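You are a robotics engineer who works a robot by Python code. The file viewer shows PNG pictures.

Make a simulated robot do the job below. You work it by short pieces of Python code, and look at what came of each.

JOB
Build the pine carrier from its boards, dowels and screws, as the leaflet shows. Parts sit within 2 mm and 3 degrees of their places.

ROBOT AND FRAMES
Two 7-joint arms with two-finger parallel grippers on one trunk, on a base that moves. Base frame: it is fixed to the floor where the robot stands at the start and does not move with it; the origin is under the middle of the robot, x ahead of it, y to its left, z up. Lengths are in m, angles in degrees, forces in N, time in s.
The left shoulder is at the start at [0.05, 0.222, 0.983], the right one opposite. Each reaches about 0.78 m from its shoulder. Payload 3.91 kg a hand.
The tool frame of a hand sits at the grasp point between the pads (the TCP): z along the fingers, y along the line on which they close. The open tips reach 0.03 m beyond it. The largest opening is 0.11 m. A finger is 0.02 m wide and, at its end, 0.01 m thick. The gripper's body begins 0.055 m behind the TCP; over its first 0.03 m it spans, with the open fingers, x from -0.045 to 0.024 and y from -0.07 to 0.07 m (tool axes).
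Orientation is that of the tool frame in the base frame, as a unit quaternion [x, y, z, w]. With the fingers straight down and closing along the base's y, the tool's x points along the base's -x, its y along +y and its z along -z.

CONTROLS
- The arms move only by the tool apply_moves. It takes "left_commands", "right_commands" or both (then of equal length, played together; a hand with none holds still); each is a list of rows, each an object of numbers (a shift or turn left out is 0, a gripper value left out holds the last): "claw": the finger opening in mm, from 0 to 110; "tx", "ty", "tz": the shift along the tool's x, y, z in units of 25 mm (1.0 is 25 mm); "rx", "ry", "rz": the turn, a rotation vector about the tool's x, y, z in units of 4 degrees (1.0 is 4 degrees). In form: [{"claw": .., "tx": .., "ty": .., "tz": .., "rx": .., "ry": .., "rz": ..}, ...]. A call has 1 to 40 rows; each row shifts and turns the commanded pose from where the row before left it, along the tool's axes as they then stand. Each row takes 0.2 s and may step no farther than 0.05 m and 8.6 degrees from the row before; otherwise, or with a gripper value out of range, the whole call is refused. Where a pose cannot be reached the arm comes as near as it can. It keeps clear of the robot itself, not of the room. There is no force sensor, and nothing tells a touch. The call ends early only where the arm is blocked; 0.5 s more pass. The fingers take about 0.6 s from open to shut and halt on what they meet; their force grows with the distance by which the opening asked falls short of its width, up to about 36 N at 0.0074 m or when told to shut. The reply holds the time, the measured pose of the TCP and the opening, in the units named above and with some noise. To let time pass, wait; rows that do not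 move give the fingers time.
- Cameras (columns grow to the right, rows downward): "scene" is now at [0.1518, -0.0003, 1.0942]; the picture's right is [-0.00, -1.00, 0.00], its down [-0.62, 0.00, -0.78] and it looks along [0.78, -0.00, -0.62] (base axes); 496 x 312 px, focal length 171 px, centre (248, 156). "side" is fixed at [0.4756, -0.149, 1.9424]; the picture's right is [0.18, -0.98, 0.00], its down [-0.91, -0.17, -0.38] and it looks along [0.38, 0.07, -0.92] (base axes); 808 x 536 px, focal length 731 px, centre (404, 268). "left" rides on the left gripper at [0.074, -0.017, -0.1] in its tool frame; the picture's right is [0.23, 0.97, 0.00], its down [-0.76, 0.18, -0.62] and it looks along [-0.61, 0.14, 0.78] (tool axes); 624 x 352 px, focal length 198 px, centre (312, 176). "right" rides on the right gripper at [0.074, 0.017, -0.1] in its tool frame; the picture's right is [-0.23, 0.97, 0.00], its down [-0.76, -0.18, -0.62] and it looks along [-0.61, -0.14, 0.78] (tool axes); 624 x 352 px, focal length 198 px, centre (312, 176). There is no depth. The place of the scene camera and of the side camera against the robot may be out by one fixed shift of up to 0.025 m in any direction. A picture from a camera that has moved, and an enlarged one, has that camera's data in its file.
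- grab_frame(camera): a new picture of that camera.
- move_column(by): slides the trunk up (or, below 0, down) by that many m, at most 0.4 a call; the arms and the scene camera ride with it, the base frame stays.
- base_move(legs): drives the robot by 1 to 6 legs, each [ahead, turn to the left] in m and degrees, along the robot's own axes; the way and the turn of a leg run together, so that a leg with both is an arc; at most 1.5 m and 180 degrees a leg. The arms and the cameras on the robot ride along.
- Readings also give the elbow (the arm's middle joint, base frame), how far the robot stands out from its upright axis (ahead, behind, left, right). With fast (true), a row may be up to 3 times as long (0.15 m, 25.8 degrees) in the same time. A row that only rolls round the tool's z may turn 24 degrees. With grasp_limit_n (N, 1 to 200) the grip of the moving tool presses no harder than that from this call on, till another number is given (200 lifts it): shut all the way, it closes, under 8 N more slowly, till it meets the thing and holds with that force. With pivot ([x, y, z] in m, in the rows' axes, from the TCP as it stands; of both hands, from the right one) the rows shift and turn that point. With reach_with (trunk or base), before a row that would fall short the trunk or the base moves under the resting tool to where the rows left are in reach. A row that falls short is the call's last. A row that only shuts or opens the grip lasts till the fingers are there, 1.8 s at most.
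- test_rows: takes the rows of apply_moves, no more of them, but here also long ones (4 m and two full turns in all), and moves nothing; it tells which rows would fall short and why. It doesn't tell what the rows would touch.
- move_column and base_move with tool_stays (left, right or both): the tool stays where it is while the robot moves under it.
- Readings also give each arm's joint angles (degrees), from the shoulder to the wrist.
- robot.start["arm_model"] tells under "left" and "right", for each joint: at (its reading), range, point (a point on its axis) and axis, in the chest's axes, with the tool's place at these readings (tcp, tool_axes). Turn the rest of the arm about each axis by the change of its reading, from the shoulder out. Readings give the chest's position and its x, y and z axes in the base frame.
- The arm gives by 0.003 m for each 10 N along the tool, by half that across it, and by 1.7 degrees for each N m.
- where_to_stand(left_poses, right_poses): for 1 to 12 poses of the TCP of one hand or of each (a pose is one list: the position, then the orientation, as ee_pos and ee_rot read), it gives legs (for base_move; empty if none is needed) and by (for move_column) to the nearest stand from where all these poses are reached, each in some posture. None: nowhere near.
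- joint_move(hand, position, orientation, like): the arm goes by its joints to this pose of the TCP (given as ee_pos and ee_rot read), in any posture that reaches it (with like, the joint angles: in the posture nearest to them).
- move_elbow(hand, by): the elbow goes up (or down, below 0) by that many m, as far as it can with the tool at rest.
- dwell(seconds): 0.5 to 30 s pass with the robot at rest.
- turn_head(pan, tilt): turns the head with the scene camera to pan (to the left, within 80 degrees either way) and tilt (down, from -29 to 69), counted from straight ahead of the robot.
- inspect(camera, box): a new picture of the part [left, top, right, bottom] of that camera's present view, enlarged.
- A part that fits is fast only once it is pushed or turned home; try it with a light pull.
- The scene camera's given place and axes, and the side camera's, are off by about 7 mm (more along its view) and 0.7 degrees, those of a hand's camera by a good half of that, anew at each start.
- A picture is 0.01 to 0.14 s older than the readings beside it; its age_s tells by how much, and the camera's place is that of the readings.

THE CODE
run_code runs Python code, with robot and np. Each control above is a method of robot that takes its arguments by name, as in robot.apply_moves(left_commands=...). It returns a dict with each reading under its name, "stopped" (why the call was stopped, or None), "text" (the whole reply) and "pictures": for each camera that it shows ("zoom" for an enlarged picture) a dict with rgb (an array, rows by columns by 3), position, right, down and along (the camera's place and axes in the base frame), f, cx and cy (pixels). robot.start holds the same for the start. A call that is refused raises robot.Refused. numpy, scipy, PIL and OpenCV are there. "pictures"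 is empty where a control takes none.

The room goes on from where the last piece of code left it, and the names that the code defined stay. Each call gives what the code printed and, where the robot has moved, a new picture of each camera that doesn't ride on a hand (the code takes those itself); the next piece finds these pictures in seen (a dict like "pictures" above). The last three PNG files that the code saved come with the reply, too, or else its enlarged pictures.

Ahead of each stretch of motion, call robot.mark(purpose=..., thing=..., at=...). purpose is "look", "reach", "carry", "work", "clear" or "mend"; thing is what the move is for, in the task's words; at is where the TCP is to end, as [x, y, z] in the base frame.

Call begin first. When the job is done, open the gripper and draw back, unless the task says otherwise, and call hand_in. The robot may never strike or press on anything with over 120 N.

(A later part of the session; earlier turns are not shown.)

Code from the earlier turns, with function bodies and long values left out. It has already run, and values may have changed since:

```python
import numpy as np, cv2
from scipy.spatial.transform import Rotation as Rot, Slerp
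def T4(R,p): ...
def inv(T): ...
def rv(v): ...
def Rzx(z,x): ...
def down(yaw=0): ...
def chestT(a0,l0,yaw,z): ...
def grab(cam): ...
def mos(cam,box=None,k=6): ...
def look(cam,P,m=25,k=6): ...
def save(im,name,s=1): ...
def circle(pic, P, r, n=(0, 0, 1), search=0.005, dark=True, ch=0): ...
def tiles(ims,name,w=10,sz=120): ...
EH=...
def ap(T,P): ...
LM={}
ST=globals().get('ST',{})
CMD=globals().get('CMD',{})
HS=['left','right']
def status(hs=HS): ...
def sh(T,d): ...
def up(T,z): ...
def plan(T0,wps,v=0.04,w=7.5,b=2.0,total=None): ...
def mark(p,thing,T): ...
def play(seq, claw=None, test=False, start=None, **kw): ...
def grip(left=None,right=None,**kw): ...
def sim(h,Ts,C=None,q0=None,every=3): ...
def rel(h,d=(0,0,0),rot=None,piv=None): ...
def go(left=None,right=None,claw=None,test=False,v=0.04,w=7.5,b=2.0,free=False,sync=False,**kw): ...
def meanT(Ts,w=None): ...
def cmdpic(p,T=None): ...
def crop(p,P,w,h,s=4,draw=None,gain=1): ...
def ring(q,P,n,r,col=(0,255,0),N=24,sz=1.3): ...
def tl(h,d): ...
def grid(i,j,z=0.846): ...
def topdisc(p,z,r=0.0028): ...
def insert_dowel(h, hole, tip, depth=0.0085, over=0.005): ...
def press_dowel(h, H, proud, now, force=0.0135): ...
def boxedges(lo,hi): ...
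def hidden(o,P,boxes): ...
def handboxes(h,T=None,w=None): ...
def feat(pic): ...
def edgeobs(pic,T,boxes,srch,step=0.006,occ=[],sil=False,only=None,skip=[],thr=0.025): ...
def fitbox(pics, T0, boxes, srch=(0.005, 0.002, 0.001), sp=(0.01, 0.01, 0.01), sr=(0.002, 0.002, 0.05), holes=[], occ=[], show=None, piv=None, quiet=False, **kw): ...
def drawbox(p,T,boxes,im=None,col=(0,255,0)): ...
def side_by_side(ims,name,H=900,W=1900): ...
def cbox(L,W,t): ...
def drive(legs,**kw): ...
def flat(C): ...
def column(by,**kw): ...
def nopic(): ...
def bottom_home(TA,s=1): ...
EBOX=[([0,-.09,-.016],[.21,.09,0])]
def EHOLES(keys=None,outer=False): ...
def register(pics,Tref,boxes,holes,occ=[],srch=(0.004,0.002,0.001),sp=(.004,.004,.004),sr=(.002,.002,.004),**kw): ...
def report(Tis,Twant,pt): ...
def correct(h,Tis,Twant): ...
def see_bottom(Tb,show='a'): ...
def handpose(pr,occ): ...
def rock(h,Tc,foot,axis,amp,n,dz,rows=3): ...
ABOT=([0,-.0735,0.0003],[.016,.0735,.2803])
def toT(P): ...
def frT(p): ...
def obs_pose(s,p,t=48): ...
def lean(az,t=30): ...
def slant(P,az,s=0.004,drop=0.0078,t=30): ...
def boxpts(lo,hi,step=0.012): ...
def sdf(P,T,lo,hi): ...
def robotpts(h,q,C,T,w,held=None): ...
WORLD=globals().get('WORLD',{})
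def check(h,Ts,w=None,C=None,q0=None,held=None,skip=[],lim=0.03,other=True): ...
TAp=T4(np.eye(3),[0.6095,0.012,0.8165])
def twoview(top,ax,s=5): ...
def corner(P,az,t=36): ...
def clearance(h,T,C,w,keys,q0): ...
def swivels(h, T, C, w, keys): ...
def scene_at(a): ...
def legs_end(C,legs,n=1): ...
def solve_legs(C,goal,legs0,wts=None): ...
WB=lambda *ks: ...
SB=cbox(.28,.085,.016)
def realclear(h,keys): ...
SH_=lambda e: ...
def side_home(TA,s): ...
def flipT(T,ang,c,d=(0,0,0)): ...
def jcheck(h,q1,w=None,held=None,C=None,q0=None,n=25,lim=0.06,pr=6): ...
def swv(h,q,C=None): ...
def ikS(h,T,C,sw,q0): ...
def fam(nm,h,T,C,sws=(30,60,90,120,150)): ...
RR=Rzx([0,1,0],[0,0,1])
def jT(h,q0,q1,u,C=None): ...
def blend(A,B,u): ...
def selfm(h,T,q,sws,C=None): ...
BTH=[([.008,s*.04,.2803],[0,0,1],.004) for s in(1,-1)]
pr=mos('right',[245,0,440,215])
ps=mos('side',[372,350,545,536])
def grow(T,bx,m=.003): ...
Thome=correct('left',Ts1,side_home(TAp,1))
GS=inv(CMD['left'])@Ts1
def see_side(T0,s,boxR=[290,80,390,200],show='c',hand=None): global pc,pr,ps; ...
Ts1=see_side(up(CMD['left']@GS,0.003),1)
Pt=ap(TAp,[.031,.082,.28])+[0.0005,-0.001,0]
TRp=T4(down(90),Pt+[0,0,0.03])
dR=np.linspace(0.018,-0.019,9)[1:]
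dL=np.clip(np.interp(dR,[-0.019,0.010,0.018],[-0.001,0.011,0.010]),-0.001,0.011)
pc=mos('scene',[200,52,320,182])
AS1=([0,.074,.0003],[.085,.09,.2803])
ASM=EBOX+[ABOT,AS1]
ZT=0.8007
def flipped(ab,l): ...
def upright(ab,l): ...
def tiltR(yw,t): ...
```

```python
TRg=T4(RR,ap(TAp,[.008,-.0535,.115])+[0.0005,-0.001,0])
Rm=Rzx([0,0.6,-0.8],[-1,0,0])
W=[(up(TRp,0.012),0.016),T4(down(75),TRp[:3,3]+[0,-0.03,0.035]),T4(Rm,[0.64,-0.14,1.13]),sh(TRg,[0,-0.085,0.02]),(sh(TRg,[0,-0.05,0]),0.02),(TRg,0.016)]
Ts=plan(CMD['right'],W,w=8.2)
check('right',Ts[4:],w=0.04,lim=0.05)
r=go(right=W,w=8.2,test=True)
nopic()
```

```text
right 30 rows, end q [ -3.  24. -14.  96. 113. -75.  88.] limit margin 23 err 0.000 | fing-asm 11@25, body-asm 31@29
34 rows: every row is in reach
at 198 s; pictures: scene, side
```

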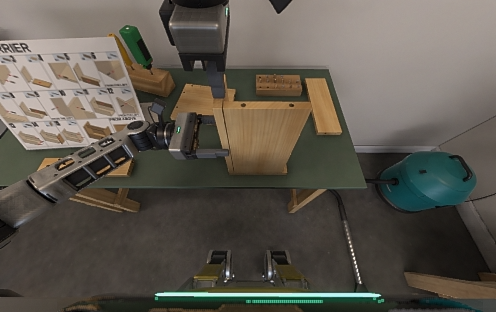

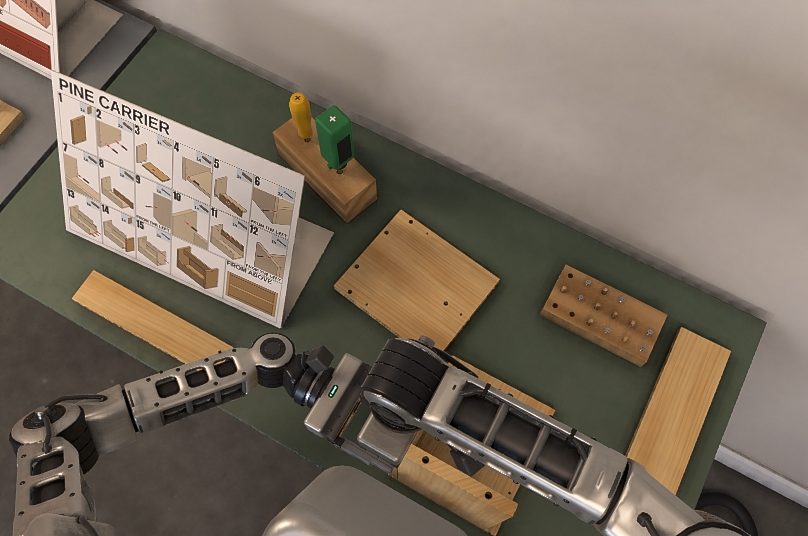

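```python
mark('reach','bottom',TRg)
go(right=W,w=8.2,claw={'right':{12:40}});status()
pr=mos('right',[150,0,480,230],k=4);pc=mos('scene',[200,52,320,182]);ps=mos('side',[372,350,545,536])
occH=handboxes('left')+handboxes('right')
ASM0=EBOX+[ABOT];Ts1=side_home(TAp,1)
Tas=register([pc,ps],TAp,ASM0,EHOLES(['hd','hs'])+BTH,occ=occH+grow(Ts1,SB,.002),sr=(.002,.002,.004))
Ts1=fitbox([pc,ps],Ts1,SB,holes=SH_(1),occ=occH+grow(TAp,ASM0,.001),srch=(0.002,0.001,0.001),sp=(.004,.004,.004),sr=(.01,.01,.01),show='b',skip=['x-'])
report(Ts1,side_home(TAp,1),[-.14,-.0145,0]);report(Ts1,side_home(TAp,1),[.14,-.0145,0])
Tr=fitbox([cmdpic(pr)],TAp,ASM,occ=occH,srch=(0.004,0.002,0.001),sp=(.004,.004,.004),sr=(.006,.006,.006),show='a',piv=[.008,-.0735,.115])
save(pr,'c')
```

```text
left p=[0.6522 0.1186 0.9557] z=[-0.002 -1.     0.01 ] x=[0.004 0.01  1.   ] w=85.0 q=[ 19  45 -48  94 146 -55  74] | meas-cmd mm [0.44 0.73 0.81] deg [-0.09 -0.01  0.18] elb [0.42  0.464 1.032]
right p=[ 0.6175 -0.043   0.9332] z=[-0.003  1.     0.003] x=[-0.    -0.003  1.   ] w=39.7 q=[ 13  46 -48  97 145 -54  69] | meas-cmd mm [-0.5  -0.51  1.71] deg [ 0.15 -0.    0.19] elb [ 0.396 -0.391  1.03 ]
t 205.1 chest [0.284 0.038 1.236] yaw -0.1
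box p [0.6092 0.0123 0.8155] shift mm [-0.33  0.26 -0.97] rot [ 0.03 -0.03  0.21] sd [0.15 0.21 0.26] [0.04 0.04 0.07] holes 2
    0y-z+:0.35(4) 0x-z-:0.03(54) 0x-z+:0.09(51) 0x-y-:-0.12(36) 0x-y+:-0.04(2) 0x+z+:0.09(23)
box p [0.6091 0.0118 0.8183] shift mm [-0.44 -0.17  1.76] rot [ 0.02 -0.03  0.06] sd [0.09 0.09 0.39] [0.02 0.01 0.03] holes 4
    0y-z+:0.07(22) 0y+z+:0.04(13) 0x-z-:0.04(34) 0x-z+:-0.07(41) 0x+z+:0.08(51) 0x-y-:-0.52(44)
box p [0.6522 0.0942 0.9569] shift mm [0.19 0.15 0.38] rot [-0.02 -0.21 -0.23] sd [0.31 0.12 0.1 ] [0.05 0.13 0.06] holes 4
    0y-z-:0.21(46) 0y-z+:-0.24(38) 0y+z-:0.14(11) 0x+z-:0.25(14) 0x+z+:-0.18(10) 0x+y-:-0.09(2) 0x+y+:-0.18(2) 1y-z+:-0.39(23) 1y+z-:-0.28(31) 1x+z-:0.17(14) 1x+z+:-0.12(14) 1x+y-:-0.14(2) 1x+y+:-0.23(2)
off at point mm [0.69 0.15 0.33] rot deg [-0.02 -0.21 -0.23]
off at point mm [-0.31  0.27  0.33] rot deg [-0.02 -0.21 -0.23]
box p [0.6103 0.0109 0.8151] shift mm [ 0.73 -0.26 -0.84] rot [-0.44  0.03 -0.07] sd [0.07 0.27 0.69] [0.14 0.04 0.04] holes 0
    0y+z+:-0.05(20) 0x+z+:0.22(3) 0x+z-:0.03(5) 0x-y-:-0.00(15) 0x+y-:0.01(44) 0x+y+:-0.00(34) 0y-z-:0.68(3)
at 205 s; pictures: scene, side, b.png, a.png, c.png
```

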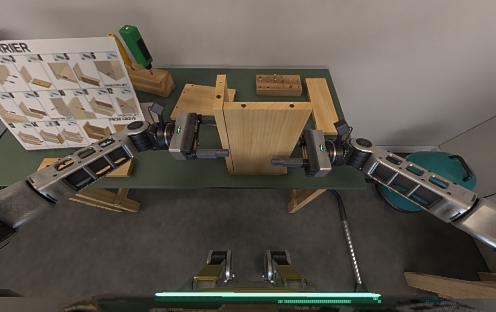

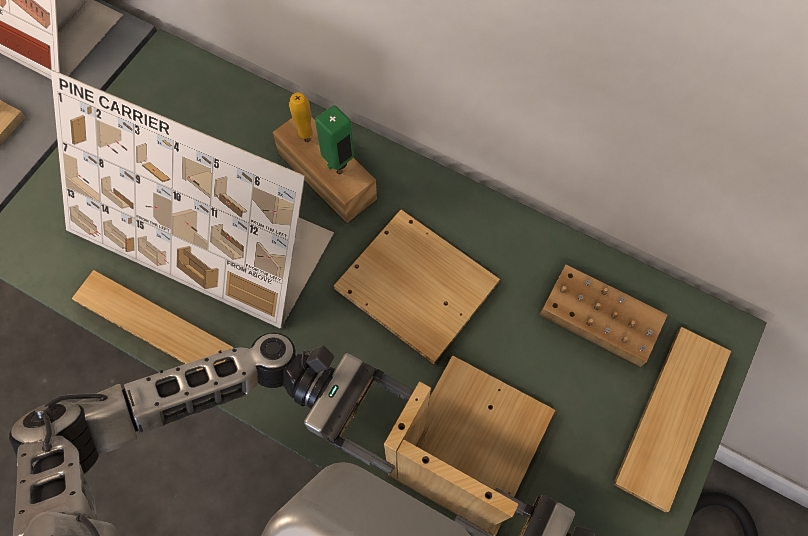

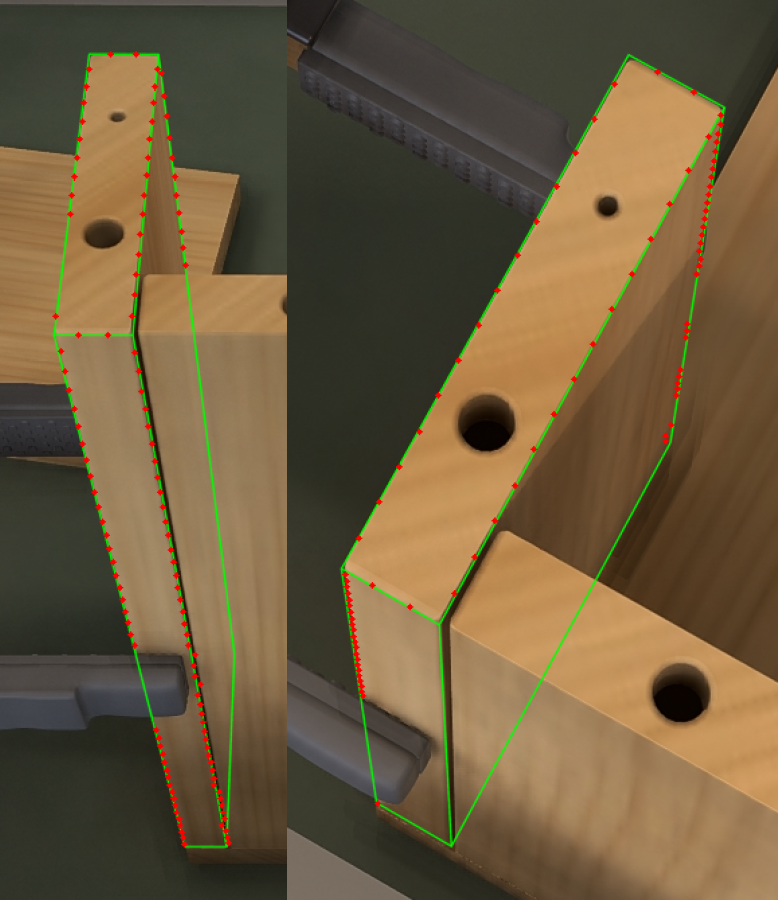

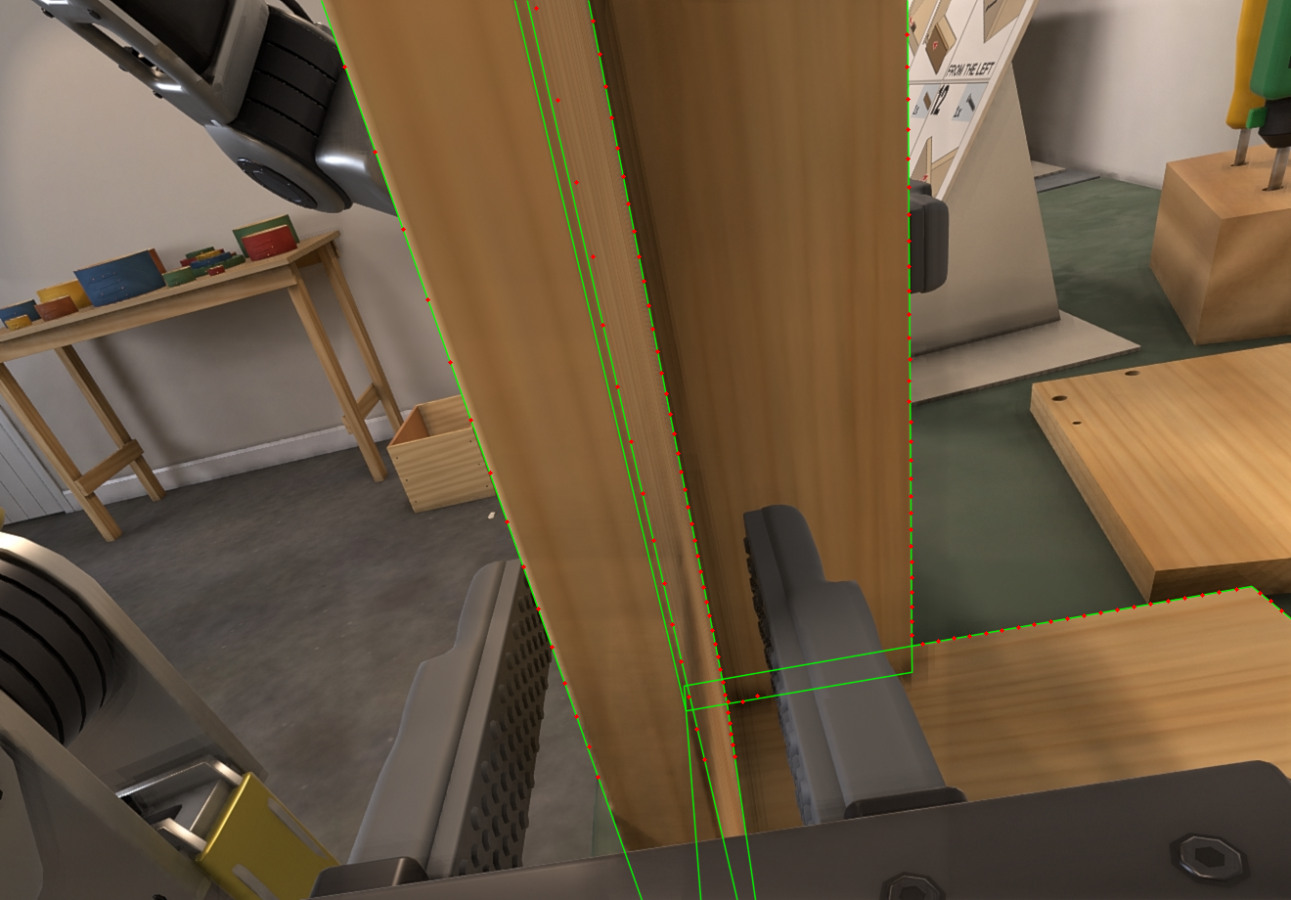

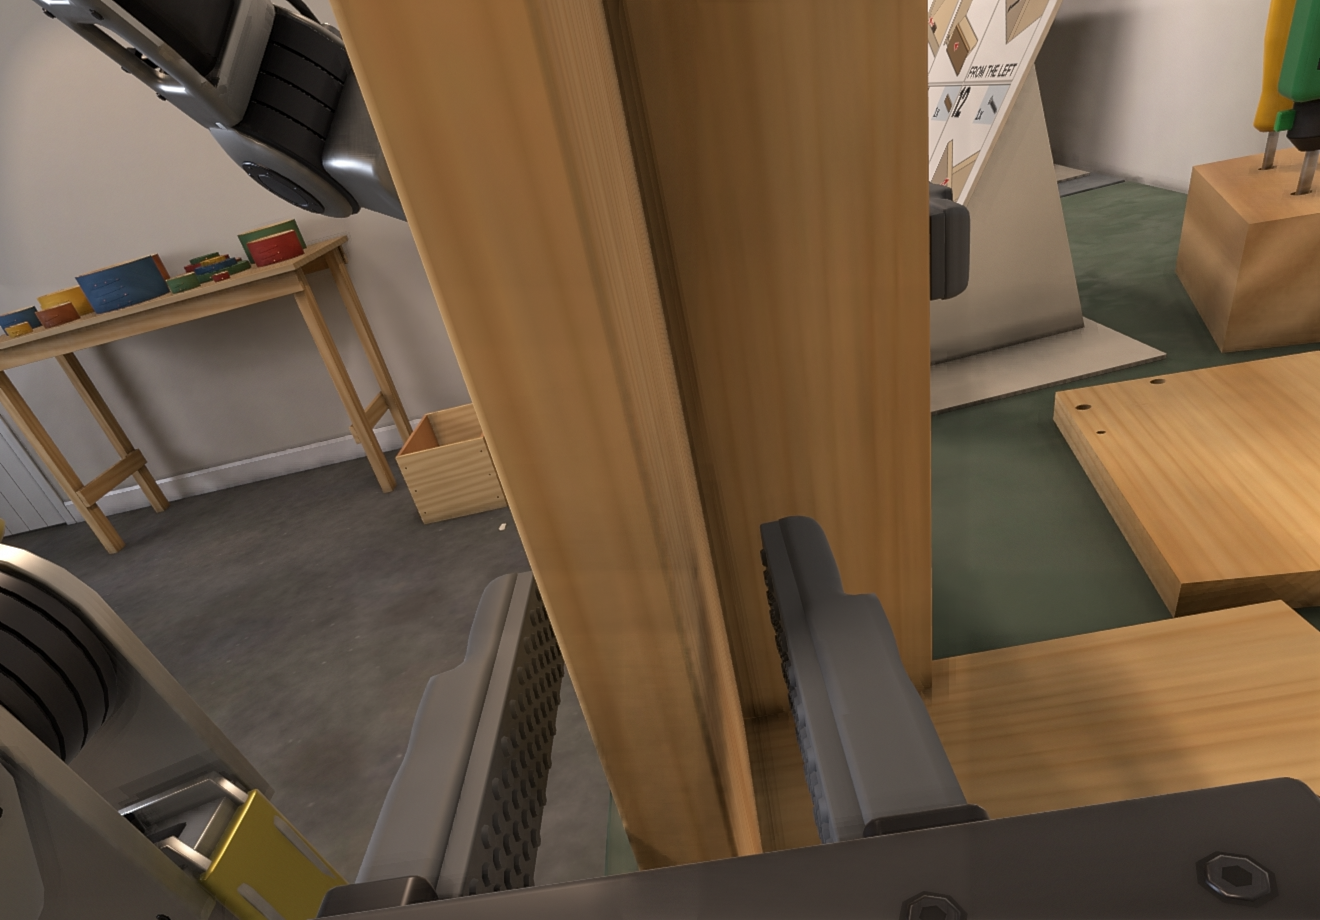

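```python
CMD['left']=sh(CMD['left'],[.0003,.0004,0]);CMD['right']=sh(CMD['right'],[-.00065,.0001,.001])
cA=np.array([.0425,0,.14])
def flip_path(TA0,TA1,sgn,lift=0.022,step=8.3):
    # poses of the assembly from TA0 to TA1, rolling by sgn*180 about -l through cA
    c0=ap(TA0,cA);c1=ap(TA1,cA);zt=max(c0[2]+lift,c1[2]);wp=[]
    def at(th,c): R=rv([0,-sgn*th,0])@TA0[:3,:3];return T4(R,c-R@cA)
    Rerr=Rot.from_matrix(TA1[:3,:3]@at(180,c1)[:3,:3].T).as_rotvec()
    wp.append((at(0,c0+[0,0,0.012]),0.008))
    for th in np.arange(15,181,15):
        u=th/180;c=c0*(1-u)+c1*u;c[2]=np.interp(th,[0,15,150,180],[c0[2],max(zt,c0[2]+0.02),zt,c1[2]]);T=at(th,c)
        R=Rot.from_rotvec(Rerr*u).as_matrix()@T[:3,:3];wp.append(T4(R,c-R@cA))
    return plan(TA0,wp,w=step)
def both(TAs,G,test=False,**kw): return play({h:[T@G[h] for T in TAs] for h in G},test=test,**kw)
G={h:inv(TAp)@CMD[h] for h in HS}
TAf=flipped(0.805,0.012);TA1=sh(TAf,[-0.126,0,0.028])
TAs=flip_path(TAp,TA1,1)
del WORLD['asm']
for h in HS: check(h,[T@G[h] for T in TAs],held=(inv(G[h]),ASM) if h=='left' else None,other=False,lim=0.05,w=0.085 if h=='left' else 0.016)
print([round(1e3*(ap(T,np.concatenate([boxpts(lo,hi,0.3) for lo,hi in ASM]))[:,2].min()-ZT)) for T in TAs])
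r=both(TAs,G,test=True)
if 'short' not in r['text']:
    mark('reach','bottom',CMD['right']);grip(right=0);status(['right'])
    mark('carry','carrier',TAf@G['left']);both(TAs,G);status()
```

```text
left 26 rows, end q [ -0.  23. -10. 101. 110. -76. -83.] limit margin 31 err 0.000 | held-table 2@0, held-B 17@1, held-chest 45@25
right 26 rows, end q [  8.  22. -11.  97. 111. -77. -80.] limit margin 31 err 0.000 | 
[2, 7, 12, 15, 18, 21, 28, 37, 49, 63, 80, 99, 119, 131, 112, 94, 78, 64, 52, 42, 35, 29, 26, 25, 27, 28]
26 rows: every row is in reach
right p=[ 0.6176 -0.0424  0.9318] z=[-0.001  1.     0.004] x=[-0.001 -0.004  1.   ] w=15.6 q=[ 13  46 -48  97 145 -54  69] | meas-cmd mm [ 0.25 -0.04 -0.74] deg [ 0.21 -0.04  0.04] elb [ 0.398 -0.388  1.028]
t 205.6 chest [0.284 0.038 1.236] yaw -0.1
left p=[0.6355 0.1186 0.9703] z=[ 0.013 -1.    -0.011] x=[-0.005  0.011 -1.   ] w=85.0 q=[  1  28 -16 102 115 -70 -85] | meas-cmd mm [-0.94  0.35 -0.31] deg [0.15 0.05 0.44] elb [0.36  0.396 0.972]
right p=[ 0.6708 -0.0423  0.9921] z=[-0.002  1.     0.004] x=[ 0.002  0.004 -1.   ] w=15.6 q=[  9  27 -18  97 117 -72 -83] | meas-cmd mm [-0.33  0.08 -0.87] deg [ 0.24 -0.1   0.11] elb [ 0.396 -0.316  0.978]
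t 211.1 chest [0.285 0.038 1.236] yaw -0.1
at 211 s; pictures: scene, side
```

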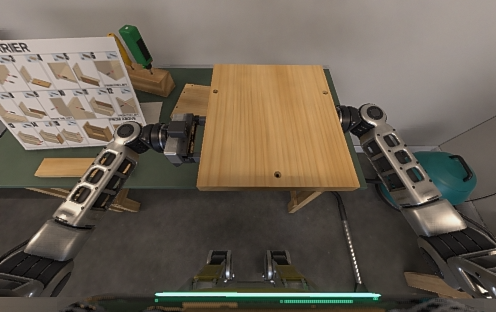

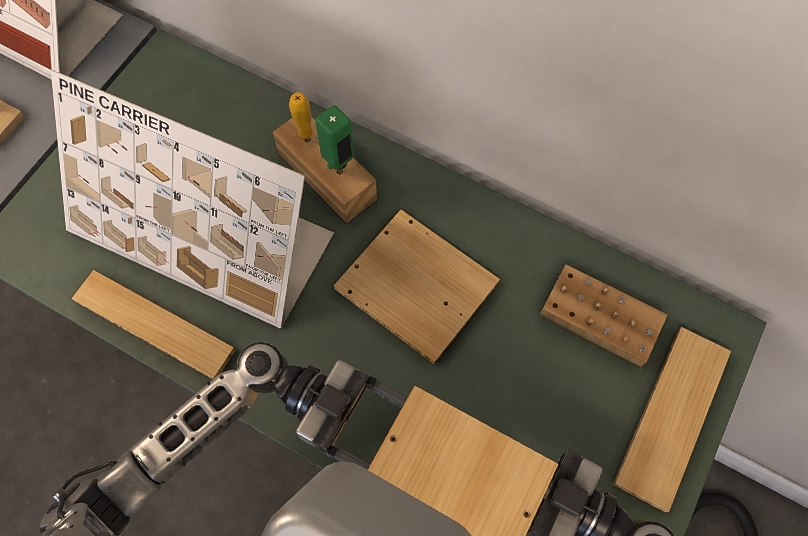

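```python
mark('carry','carrier',TAf@G['left'])
drive([[0.126,0]]);status()
def OH(keys): return [([EH[k][0],EH[k][1],-.016],[0,0,-1],.0042) for k in keys]
TAn=meanT([ST[h]@inv(G[h]) for h in HS]);print(TAn.round(4))
pc=grab('scene');ps=grab('side');pl=grab('left');pr=grab('right')
save(drawbox(pc,TAn,ASM),'a',2.4);side_by_side([drawbox(pl,TAn,ASM),drawbox(pr,TAn,ASM)],'c',H=500)
```

```text
left p=[0.761  0.1191 0.9695] z=[ 0.01  -1.    -0.013] x=[-0.006  0.013 -1.   ] w=85.0 q=[  1  28 -16 102 115 -70 -85] | meas-cmd mm [-0.75  2.55 -1.18] deg [0.27 0.09 0.27] elb [0.481 0.396 0.969]
right p=[ 0.7962 -0.0421  0.9928] z=[0.001 1.    0.006] x=[ 0.     0.006 -1.   ] w=15.6 q=[  9  27 -18  97 117 -71 -83] | meas-cmd mm [-0.3   1.95 -0.24] deg [ 0.36 -0.01 -0.05] elb [ 0.52  -0.316  0.974]
t 216.8 chest [0.41  0.036 1.236] yaw -0.1
[[-1.     -0.002  -0.0008  0.8042]
 [-0.002   1.      0.0055  0.012 ]
 [ 0.0007  0.0056 -1.      1.1082]
 [ 0.      0.      0.      1.    ]]
at 217 s; pictures: scene, side, a.png, c.png
```

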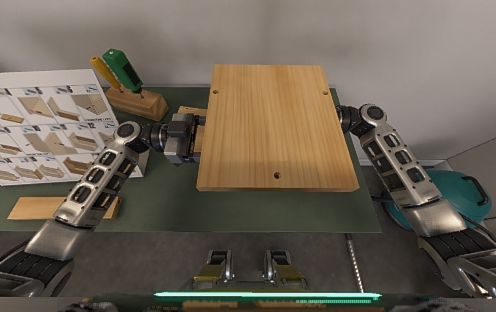

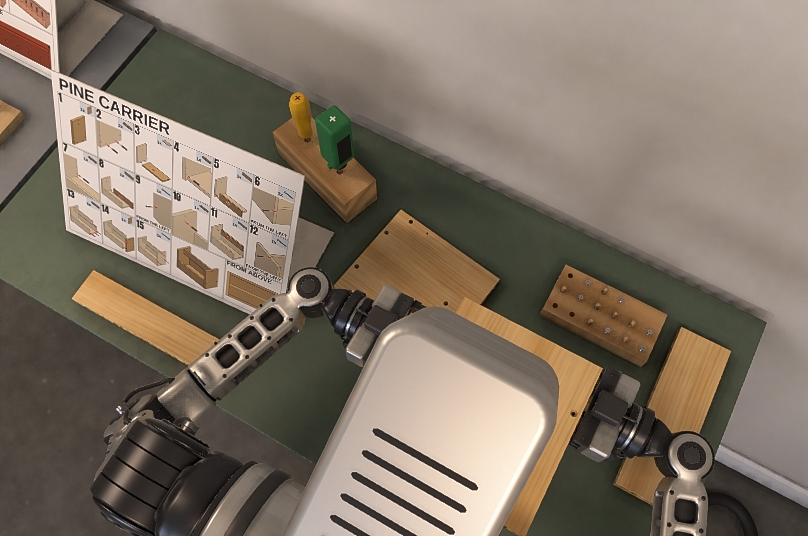

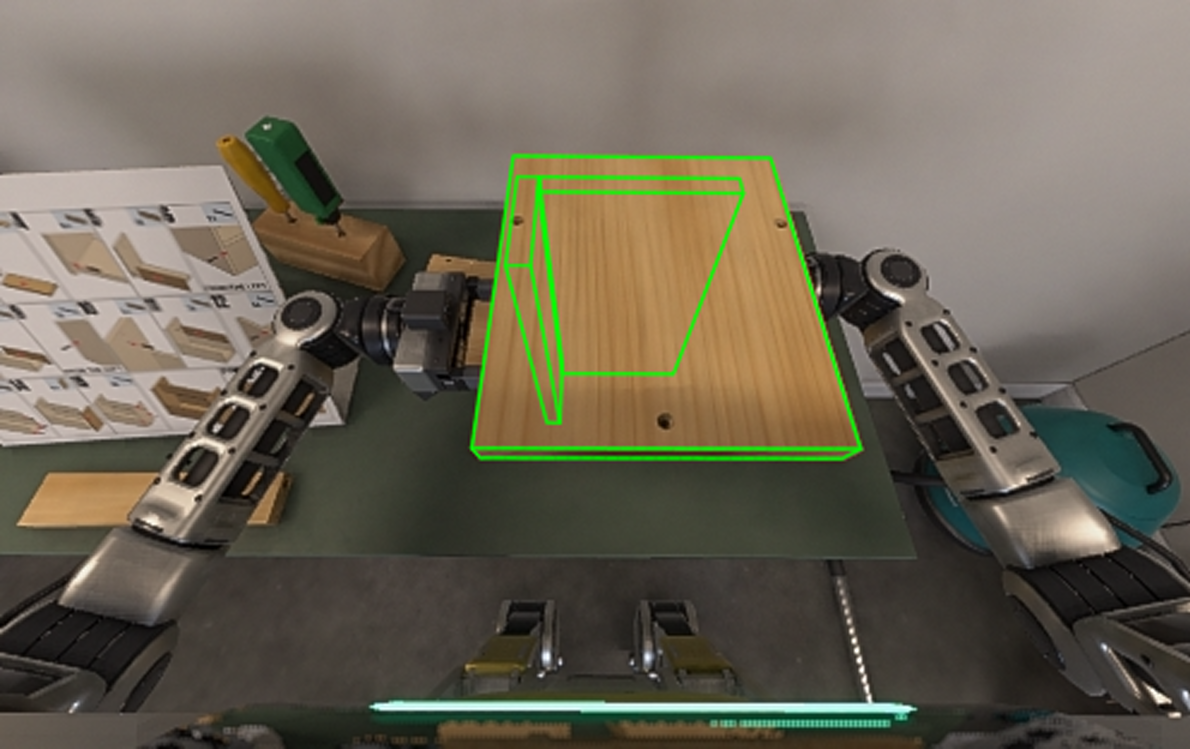

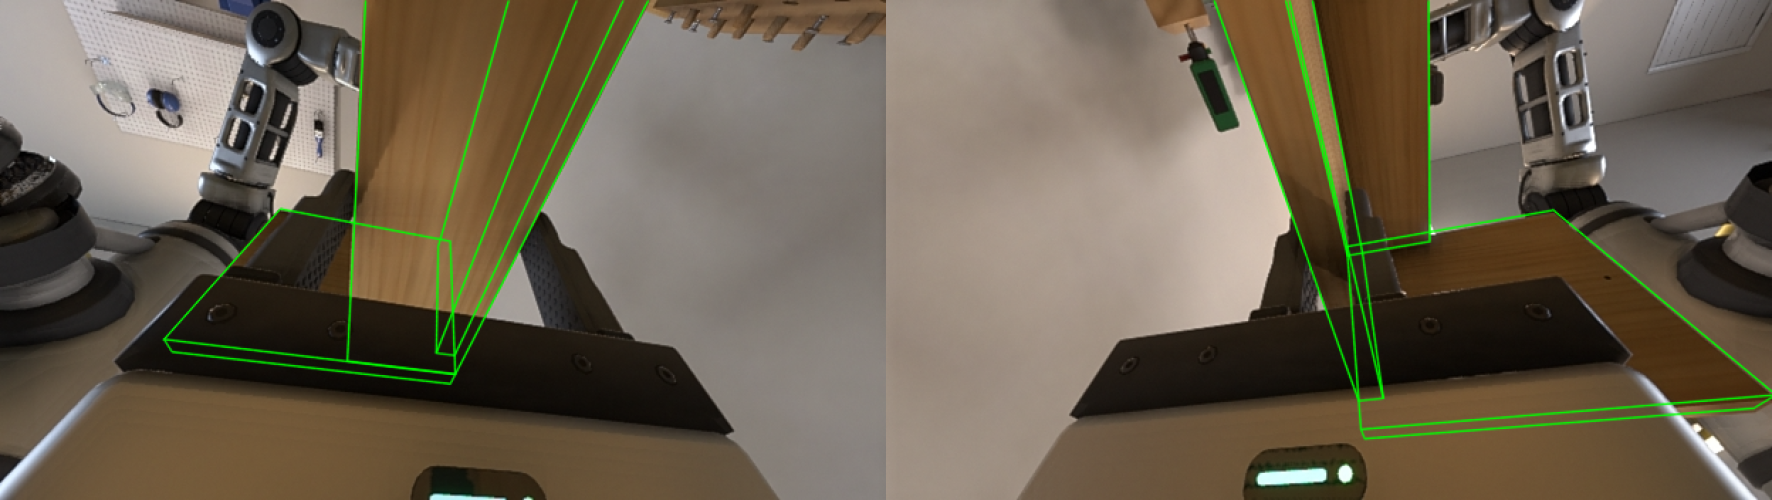

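```python
for h in HS: CMD[h]=sh(CMD[h],[0,.002,0])
mark('carry','carrier',up(CMD['left'],-0.028))
go(**{h:[(up(CMD[h],-0.023),0.012),(up(CMD[h],-0.0285),0.004)] for h in HS},b=1.5);status()
TAn=meanT([ST[h]@inv(G[h]) for h in HS]);print(TAn.round(4))
DP=np.array([[.997,.414,.86],[.997,.414,1.03]])
pr=look('right',DP,m=16);pc=look('scene',DP,m=16);ps=look('side',DP,m=22)
side_by_side([pr.rgb[::-1,::-1],pc,ps],'a')
pl=look('left',np.array([grid(0,0),grid(2,0),grid(2,5),grid(0,5)]),m=12);save(pl.rgb[::-1,::-1],'b',1.5)
PD=[pr,pc,ps]
```

```text
left p=[0.761  0.1185 0.9422] z=[ 0.009 -1.    -0.013] x=[-0.006  0.013 -1.   ] w=85.0 q=[  0  26 -16  96 115 -72 -90] | meas-cmd mm [-0.83 -0.11  0.07] deg [0.27 0.09 0.24] elb [0.483 0.386 0.971]
right p=[ 0.7958 -0.0425  0.9636] z=[-0.003  1.     0.007] x=[ 0.001  0.007 -1.   ] w=15.6 q=[  8  26 -18  92 117 -73 -88] | meas-cmd mm [-0.71 -0.47 -0.87] deg [ 0.42 -0.05  0.15] elb [ 0.519 -0.308  0.97 ]
t 218.0 chest [0.41  0.036 1.236] yaw -0.1
[[-1.     -0.0034 -0.0003  0.8038]
 [-0.0034  1.      0.006   0.0114]
 [ 0.0003  0.006  -1.      1.08  ]
 [ 0.      0.      0.      1.    ]]
at 218 s; pictures: scene, side, a.png, b.png
```

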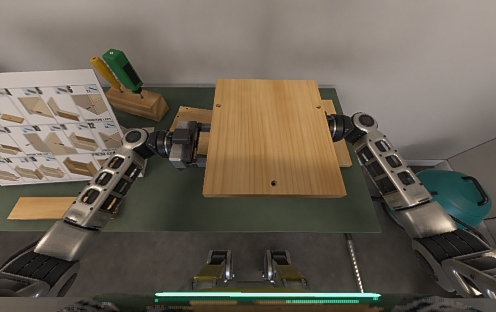

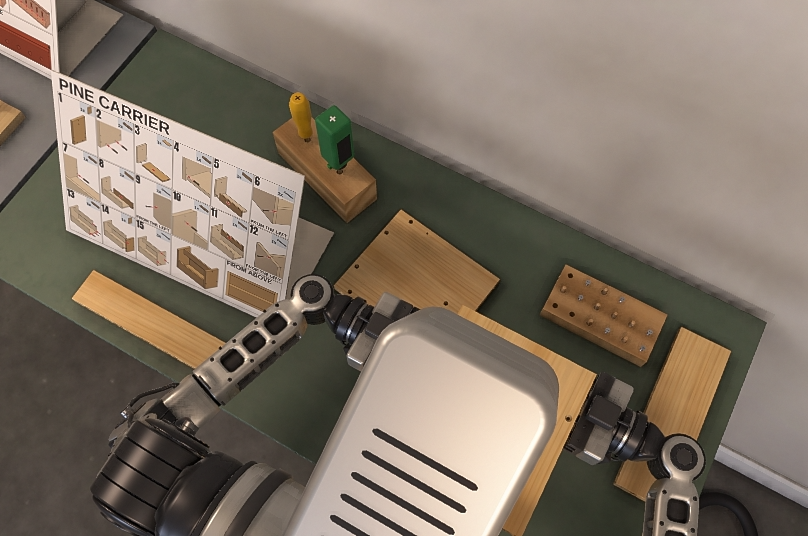

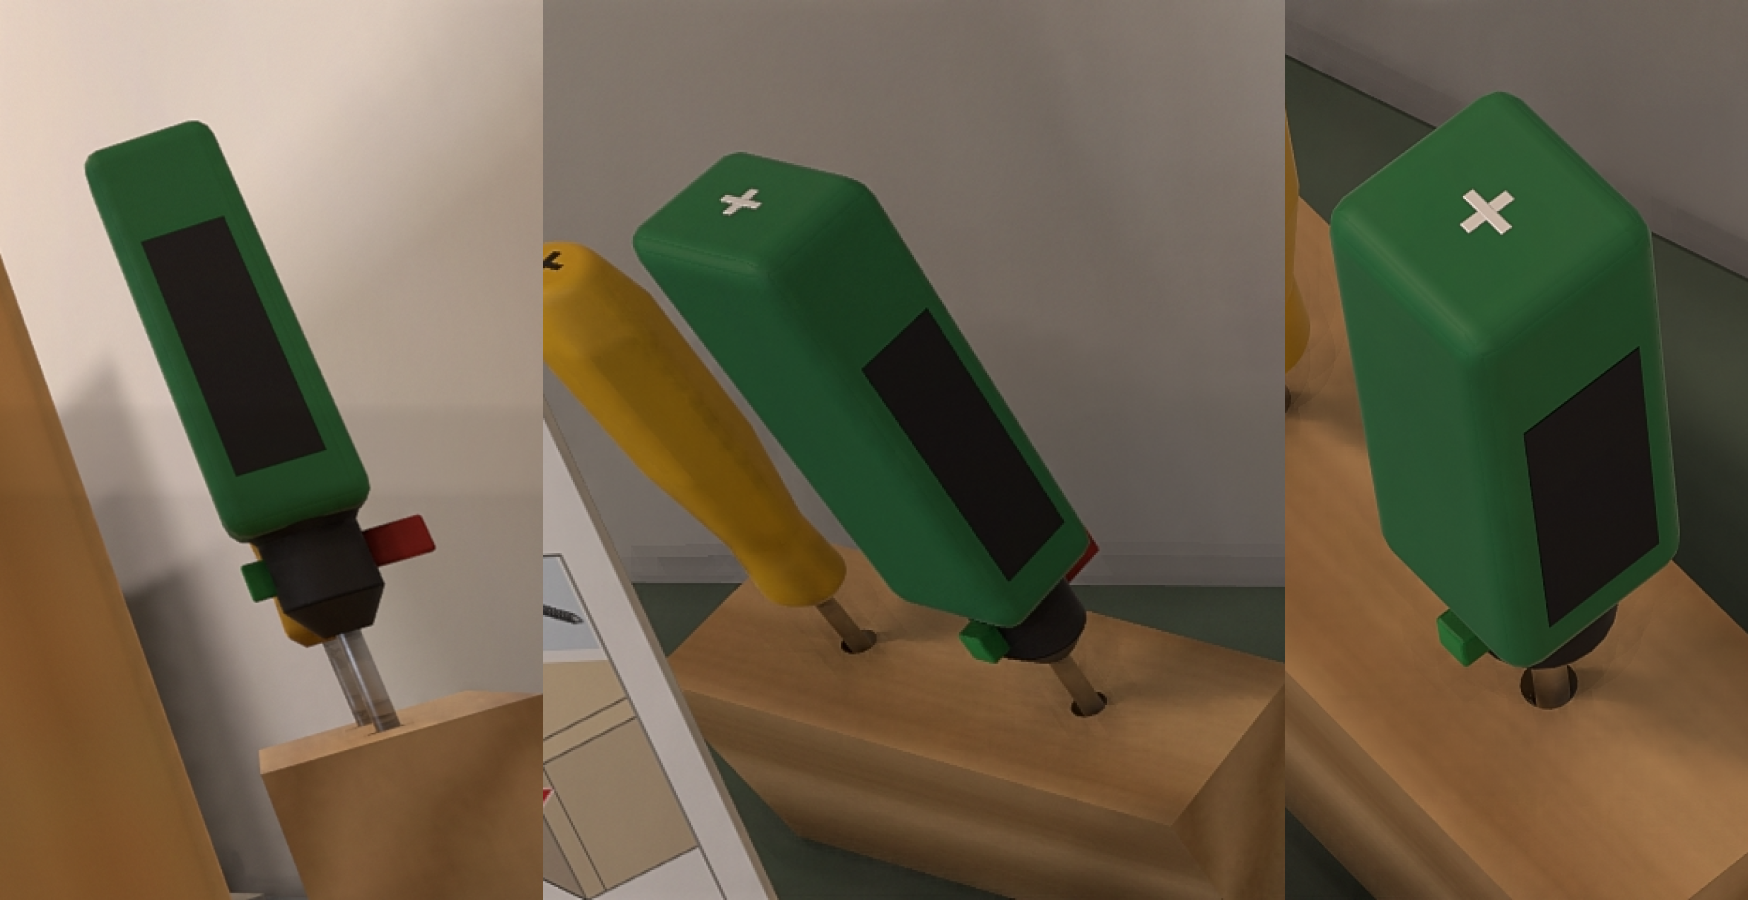

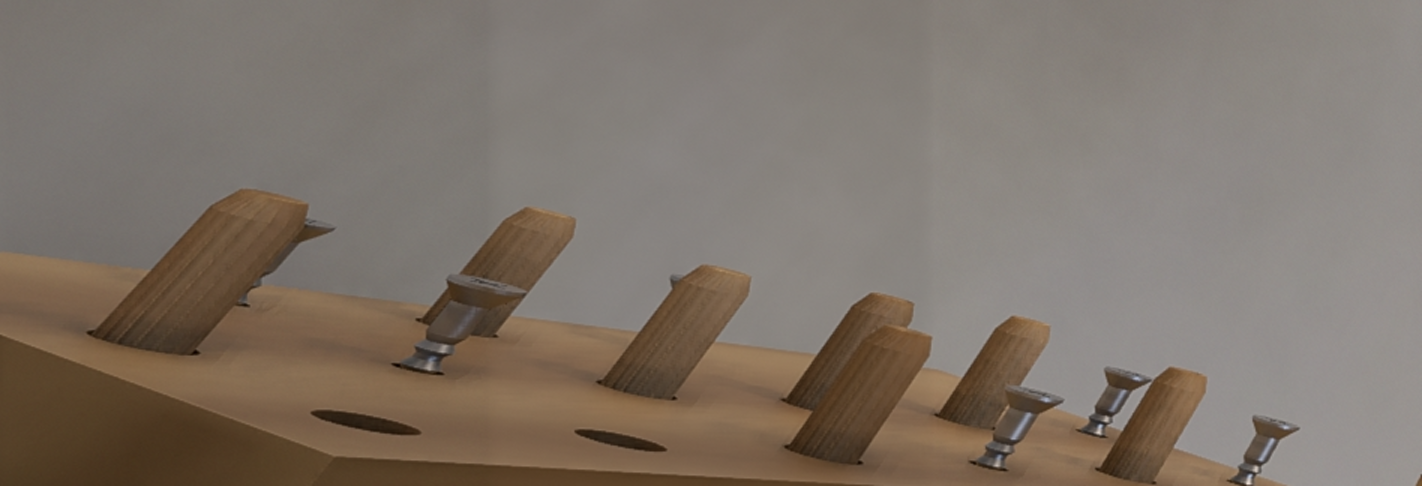

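```python
TAf=flipped(0.8038,0.0114);WORLD['asm']=(TAf,ASM)
pc=look('scene',ap(TAf,np.array([[0,.09,-.016],[.21,-.09,0],[0,-.09,-.016],[.21,.09,0]])),m=8);ps=look('side',ap(TAf,np.array([[0,.09,-.016],[.21,-.09,0],[0,-.09,-.016]])),m=8,k=4)
HEAD=lambda:[(ST['C'],[-.1,-.10,.0],[.2,.10,.3])]
TAv=fitbox([pc],TAf,EBOX,holes=OH(['ss+','ss-','hs']),srch=(0.004,0.002,0.001),sp=(.004,.004,.001),sr=(.01,.01,.01),show='a',piv=[.064,.082,-.016])
def screw_pose(P,yw=0,t=15,deep=0.0045): R=tiltR(yw,t);return T4(R,np.array(P)-R[:,2]*(0.03-deep))
TSg=screw_pose(LM['S11'])
W=[(sh(CMD['right'],[0,-0.06,0]),0.025),T4(blend(CMD['right'],TSg,0.3)[:3,:3],[0.86,-0.16,0.97]),up(TSg,0.06),(up(TSg,0.022),0.015)]
Ts=plan(CMD['right'],W,w=8.2);check('right',Ts,w=0.03,lim=0.06);sim('right',Ts,every=5)
r=go(right=W,w=8.2,test=True)
```

```text
box p [0.8029 0.0115 1.0817] shift mm [-0.97 -0.14  1.65] rot [0.67 0.04 0.06] sd [0.06 0.04 0.1 ] [0.05 0.05 0.02] holes 3
    0y-z-:0.01(31) 0y+z-:0.01(35) 0x-z-:0.02(30) 0x+z-:0.01(30) 0x+z+:0.01(30) 0x+y-:0.00(2) 0x+y+:-0.00(2)
right 21 rows, end q [ 62.  10. -70.  56.  48. -75.  44.] limit margin 33 err 0.000 | body-asm 36@0, cam-table 59@0, cam-side2 46@2, fing-asm 5@2, cam-asm 22@14, fore-asm 23@19, wrist-asm 48@14, fing-block 23@20, fing-table 54@20
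   0 [  8.  24. -15.  92. 115. -75. -87.] err 0.000 elb [ 0.52 -0.3   0.97]
   5 [  6.  32.  -5.  95. 107. -73. -69.] err 0.000 elb [ 0.51 -0.34  0.99]
   10 [ 21.  36. -24. 102.  66. -60. -10.] err 0.000 elb [ 0.56 -0.36  1.01]
   15 [ 51.  18. -53.  78.  41. -80.  36.] err 0.000 elb [ 0.69 -0.26  1.07]
   20 [ 62.  10. -70.  56.  48. -75.  44.] err 0.000 elb [ 0.72 -0.22  1.1 ]
21 rows: every row is in reach
at 218 s; pictures: scene, side, a.png
```

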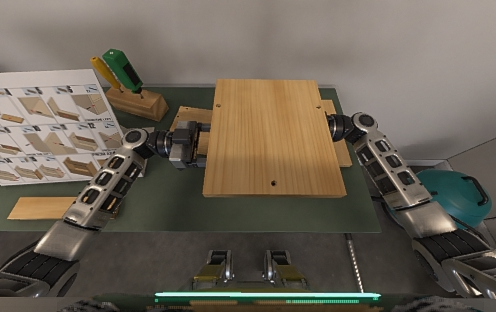

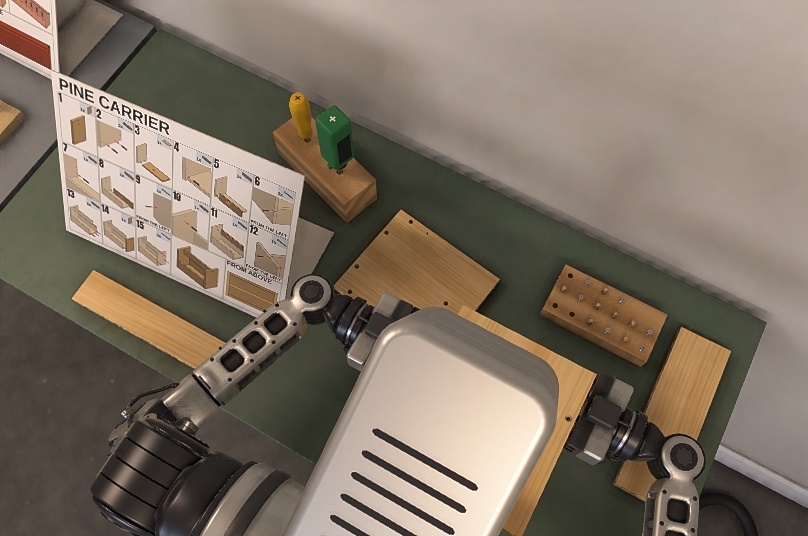

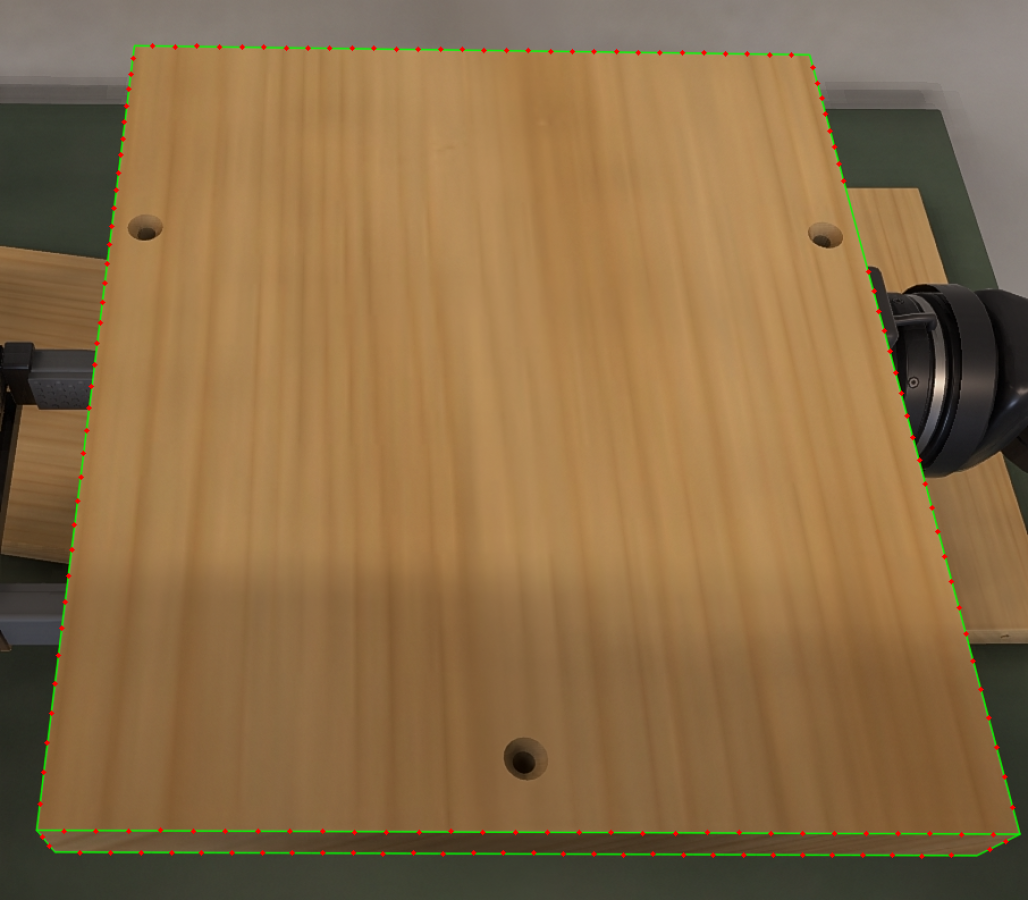

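```python
TSg=screw_pose(LM['S11'],yw=30)
W=[(sh(CMD['right'],[0,-0.065,0]),0.025),T4(blend(CMD['right'],TSg,0.45)[:3,:3],[0.90,-0.16,0.96]),up(TSg,0.06),(up(TSg,0.02),0.015)]
Ts=plan(CMD['right'],W,w=8.2);check('right',Ts,w=0.03,lim=0.06)
r=go(right=W,w=8.2,test=True)
if 'short' not in r['text']:
    piv=ap(TAv,[.008,-.07,.28])
    mark('carry','carrier',up(CMD['left'],-0.0017))
    play({h:[rel(h,rot=[-0.65,0,0],piv=piv)] for h in HS})
    mark('reach','screw',TSg)
    play({'right':[CMD['right']]+Ts},claw={'right':{0:34,8:17}});status();realclear('right',['asm'])
    pr=mos('right',[255,80,380,200]);save(pr,'a')
```

```text
right 19 rows, end q [ 61.  13. -69.  56.  57. -71.  10.] limit margin 33 err 0.000 | body-asm 36@0, cam-table 59@0, cam-side2 45@2, fing-asm 5@2, fore-asm 42@18, fing-block 21@18, fing-table 52@18
19 rows: every row is in reach
left p=[0.7613 0.12   0.9402] z=[ 0.009 -1.    -0.005] x=[-0.003  0.005 -1.   ] w=85.0 q=[  0  26 -16  96 115 -73 -91] | meas-cmd mm [-0.48 -0.23  0.07] deg [ 0.46 -0.08  0.22] elb [0.481 0.384 0.964]
right p=[ 0.997  -0.0391  0.8838] z=[ 0.224  0.132 -0.966] x=[-0.835 -0.485 -0.26 ] w=16.6 q=[ 55   9 -54  56  45 -76   4] | meas-cmd mm [ 0.8   0.51 -0.05] deg [ 0.1  -0.    0.18] elb [ 0.71  -0.219  1.075]
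t 223.1 chest [0.409 0.039 1.235] yaw -0.1
swivel -130 {'asm': 35}
at 223 s; pictures: scene, side, a.png
```

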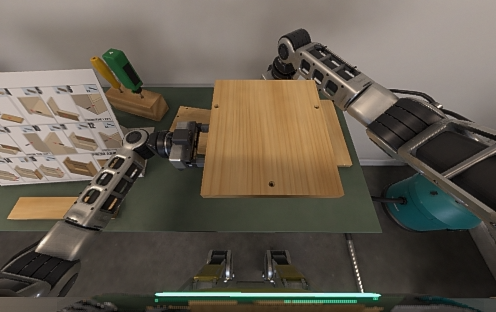

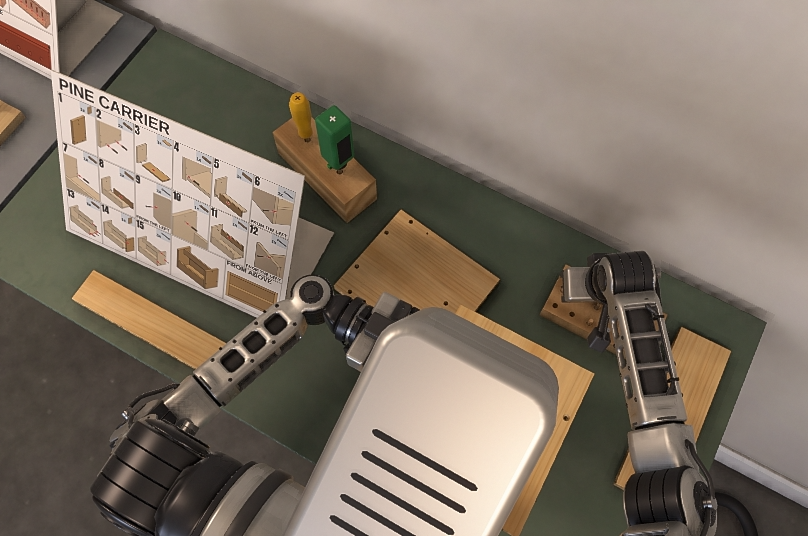

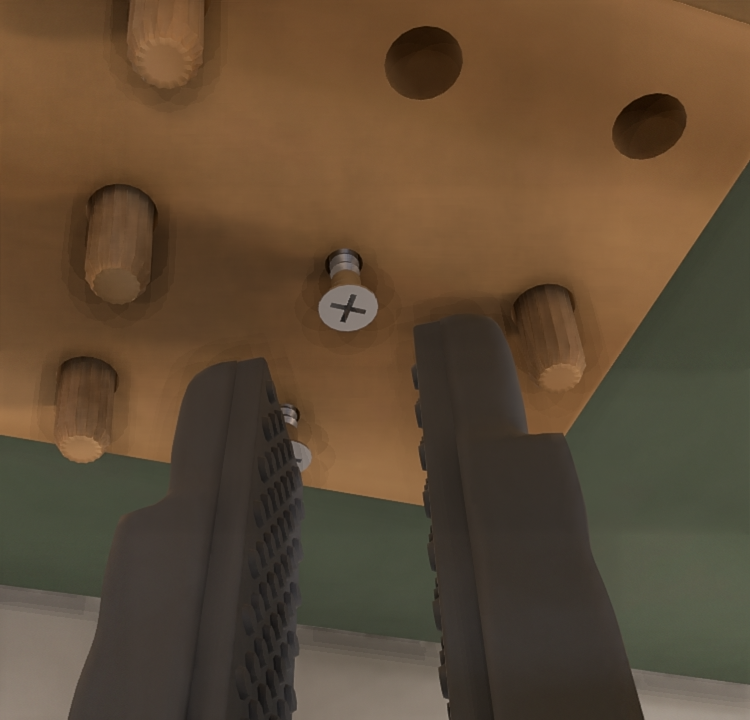

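```python
import copy
def head_at(pic,P,n=(0,0,1),search=0.004):
    g=copy.copy(pic);f=pic.rgb.astype(np.float32);v=np.clip(f[...,2]/(f[...,0]+8)*220,0,255).astype(np.uint8);g.rgb=np.dstack([v]*3)
    return circle(g,P,0.004,n=n,search=search,dark=False)
pr=cmdpic(pr)
o=head_at(pr,LM['S11']);print('head',o[0].round(4),'r %.2f q %.2f'%(o[1]*1e3,o[2]),((o[0]-LM['S11'])*1e3).round(2));ims=[o[3]];Hd=o[0]
Ho=[]
for ij in((0,0),(0,1)):
    P=grid(*ij,z=0.831);o=circle(pr,P,0.0044,search=0.004);print(ij,((o[0]-P)*1e3).round(2),'r %.2f q %.2f'%(o[1]*1e3,o[2]));ims.append(o[3]);Ho.append(o[0])
print('spacing',np.linalg.norm(Ho[0]-Ho[1])*1e3,'dist',np.linalg.norm(Hd-pr.T[:3,3]))
q=crop(pr,Hd,300,300,3)
ring(q,Hd,[0,0,1],.004);ring(q,[Hd[0],Hd[1],0.831],[0,0,1],.0023,(255,0,0));save(q,'a');tiles(ims,'b',w=3,sz=250)
```

```text
head [ 0.9998 -0.0368  0.8392] r 3.98 q 1.00 [-2.1 -0.4  0. ]
(0, 0) [-1.07 -0.91  0.  ] r 4.54 q 1.00
(0, 1) [-1.1  -1.03  0.  ] r 4.54 q 1.00
spacing 30.113913435986788 dist 0.16166164117812584
at 223 s; pictures: a.png, b.png
```

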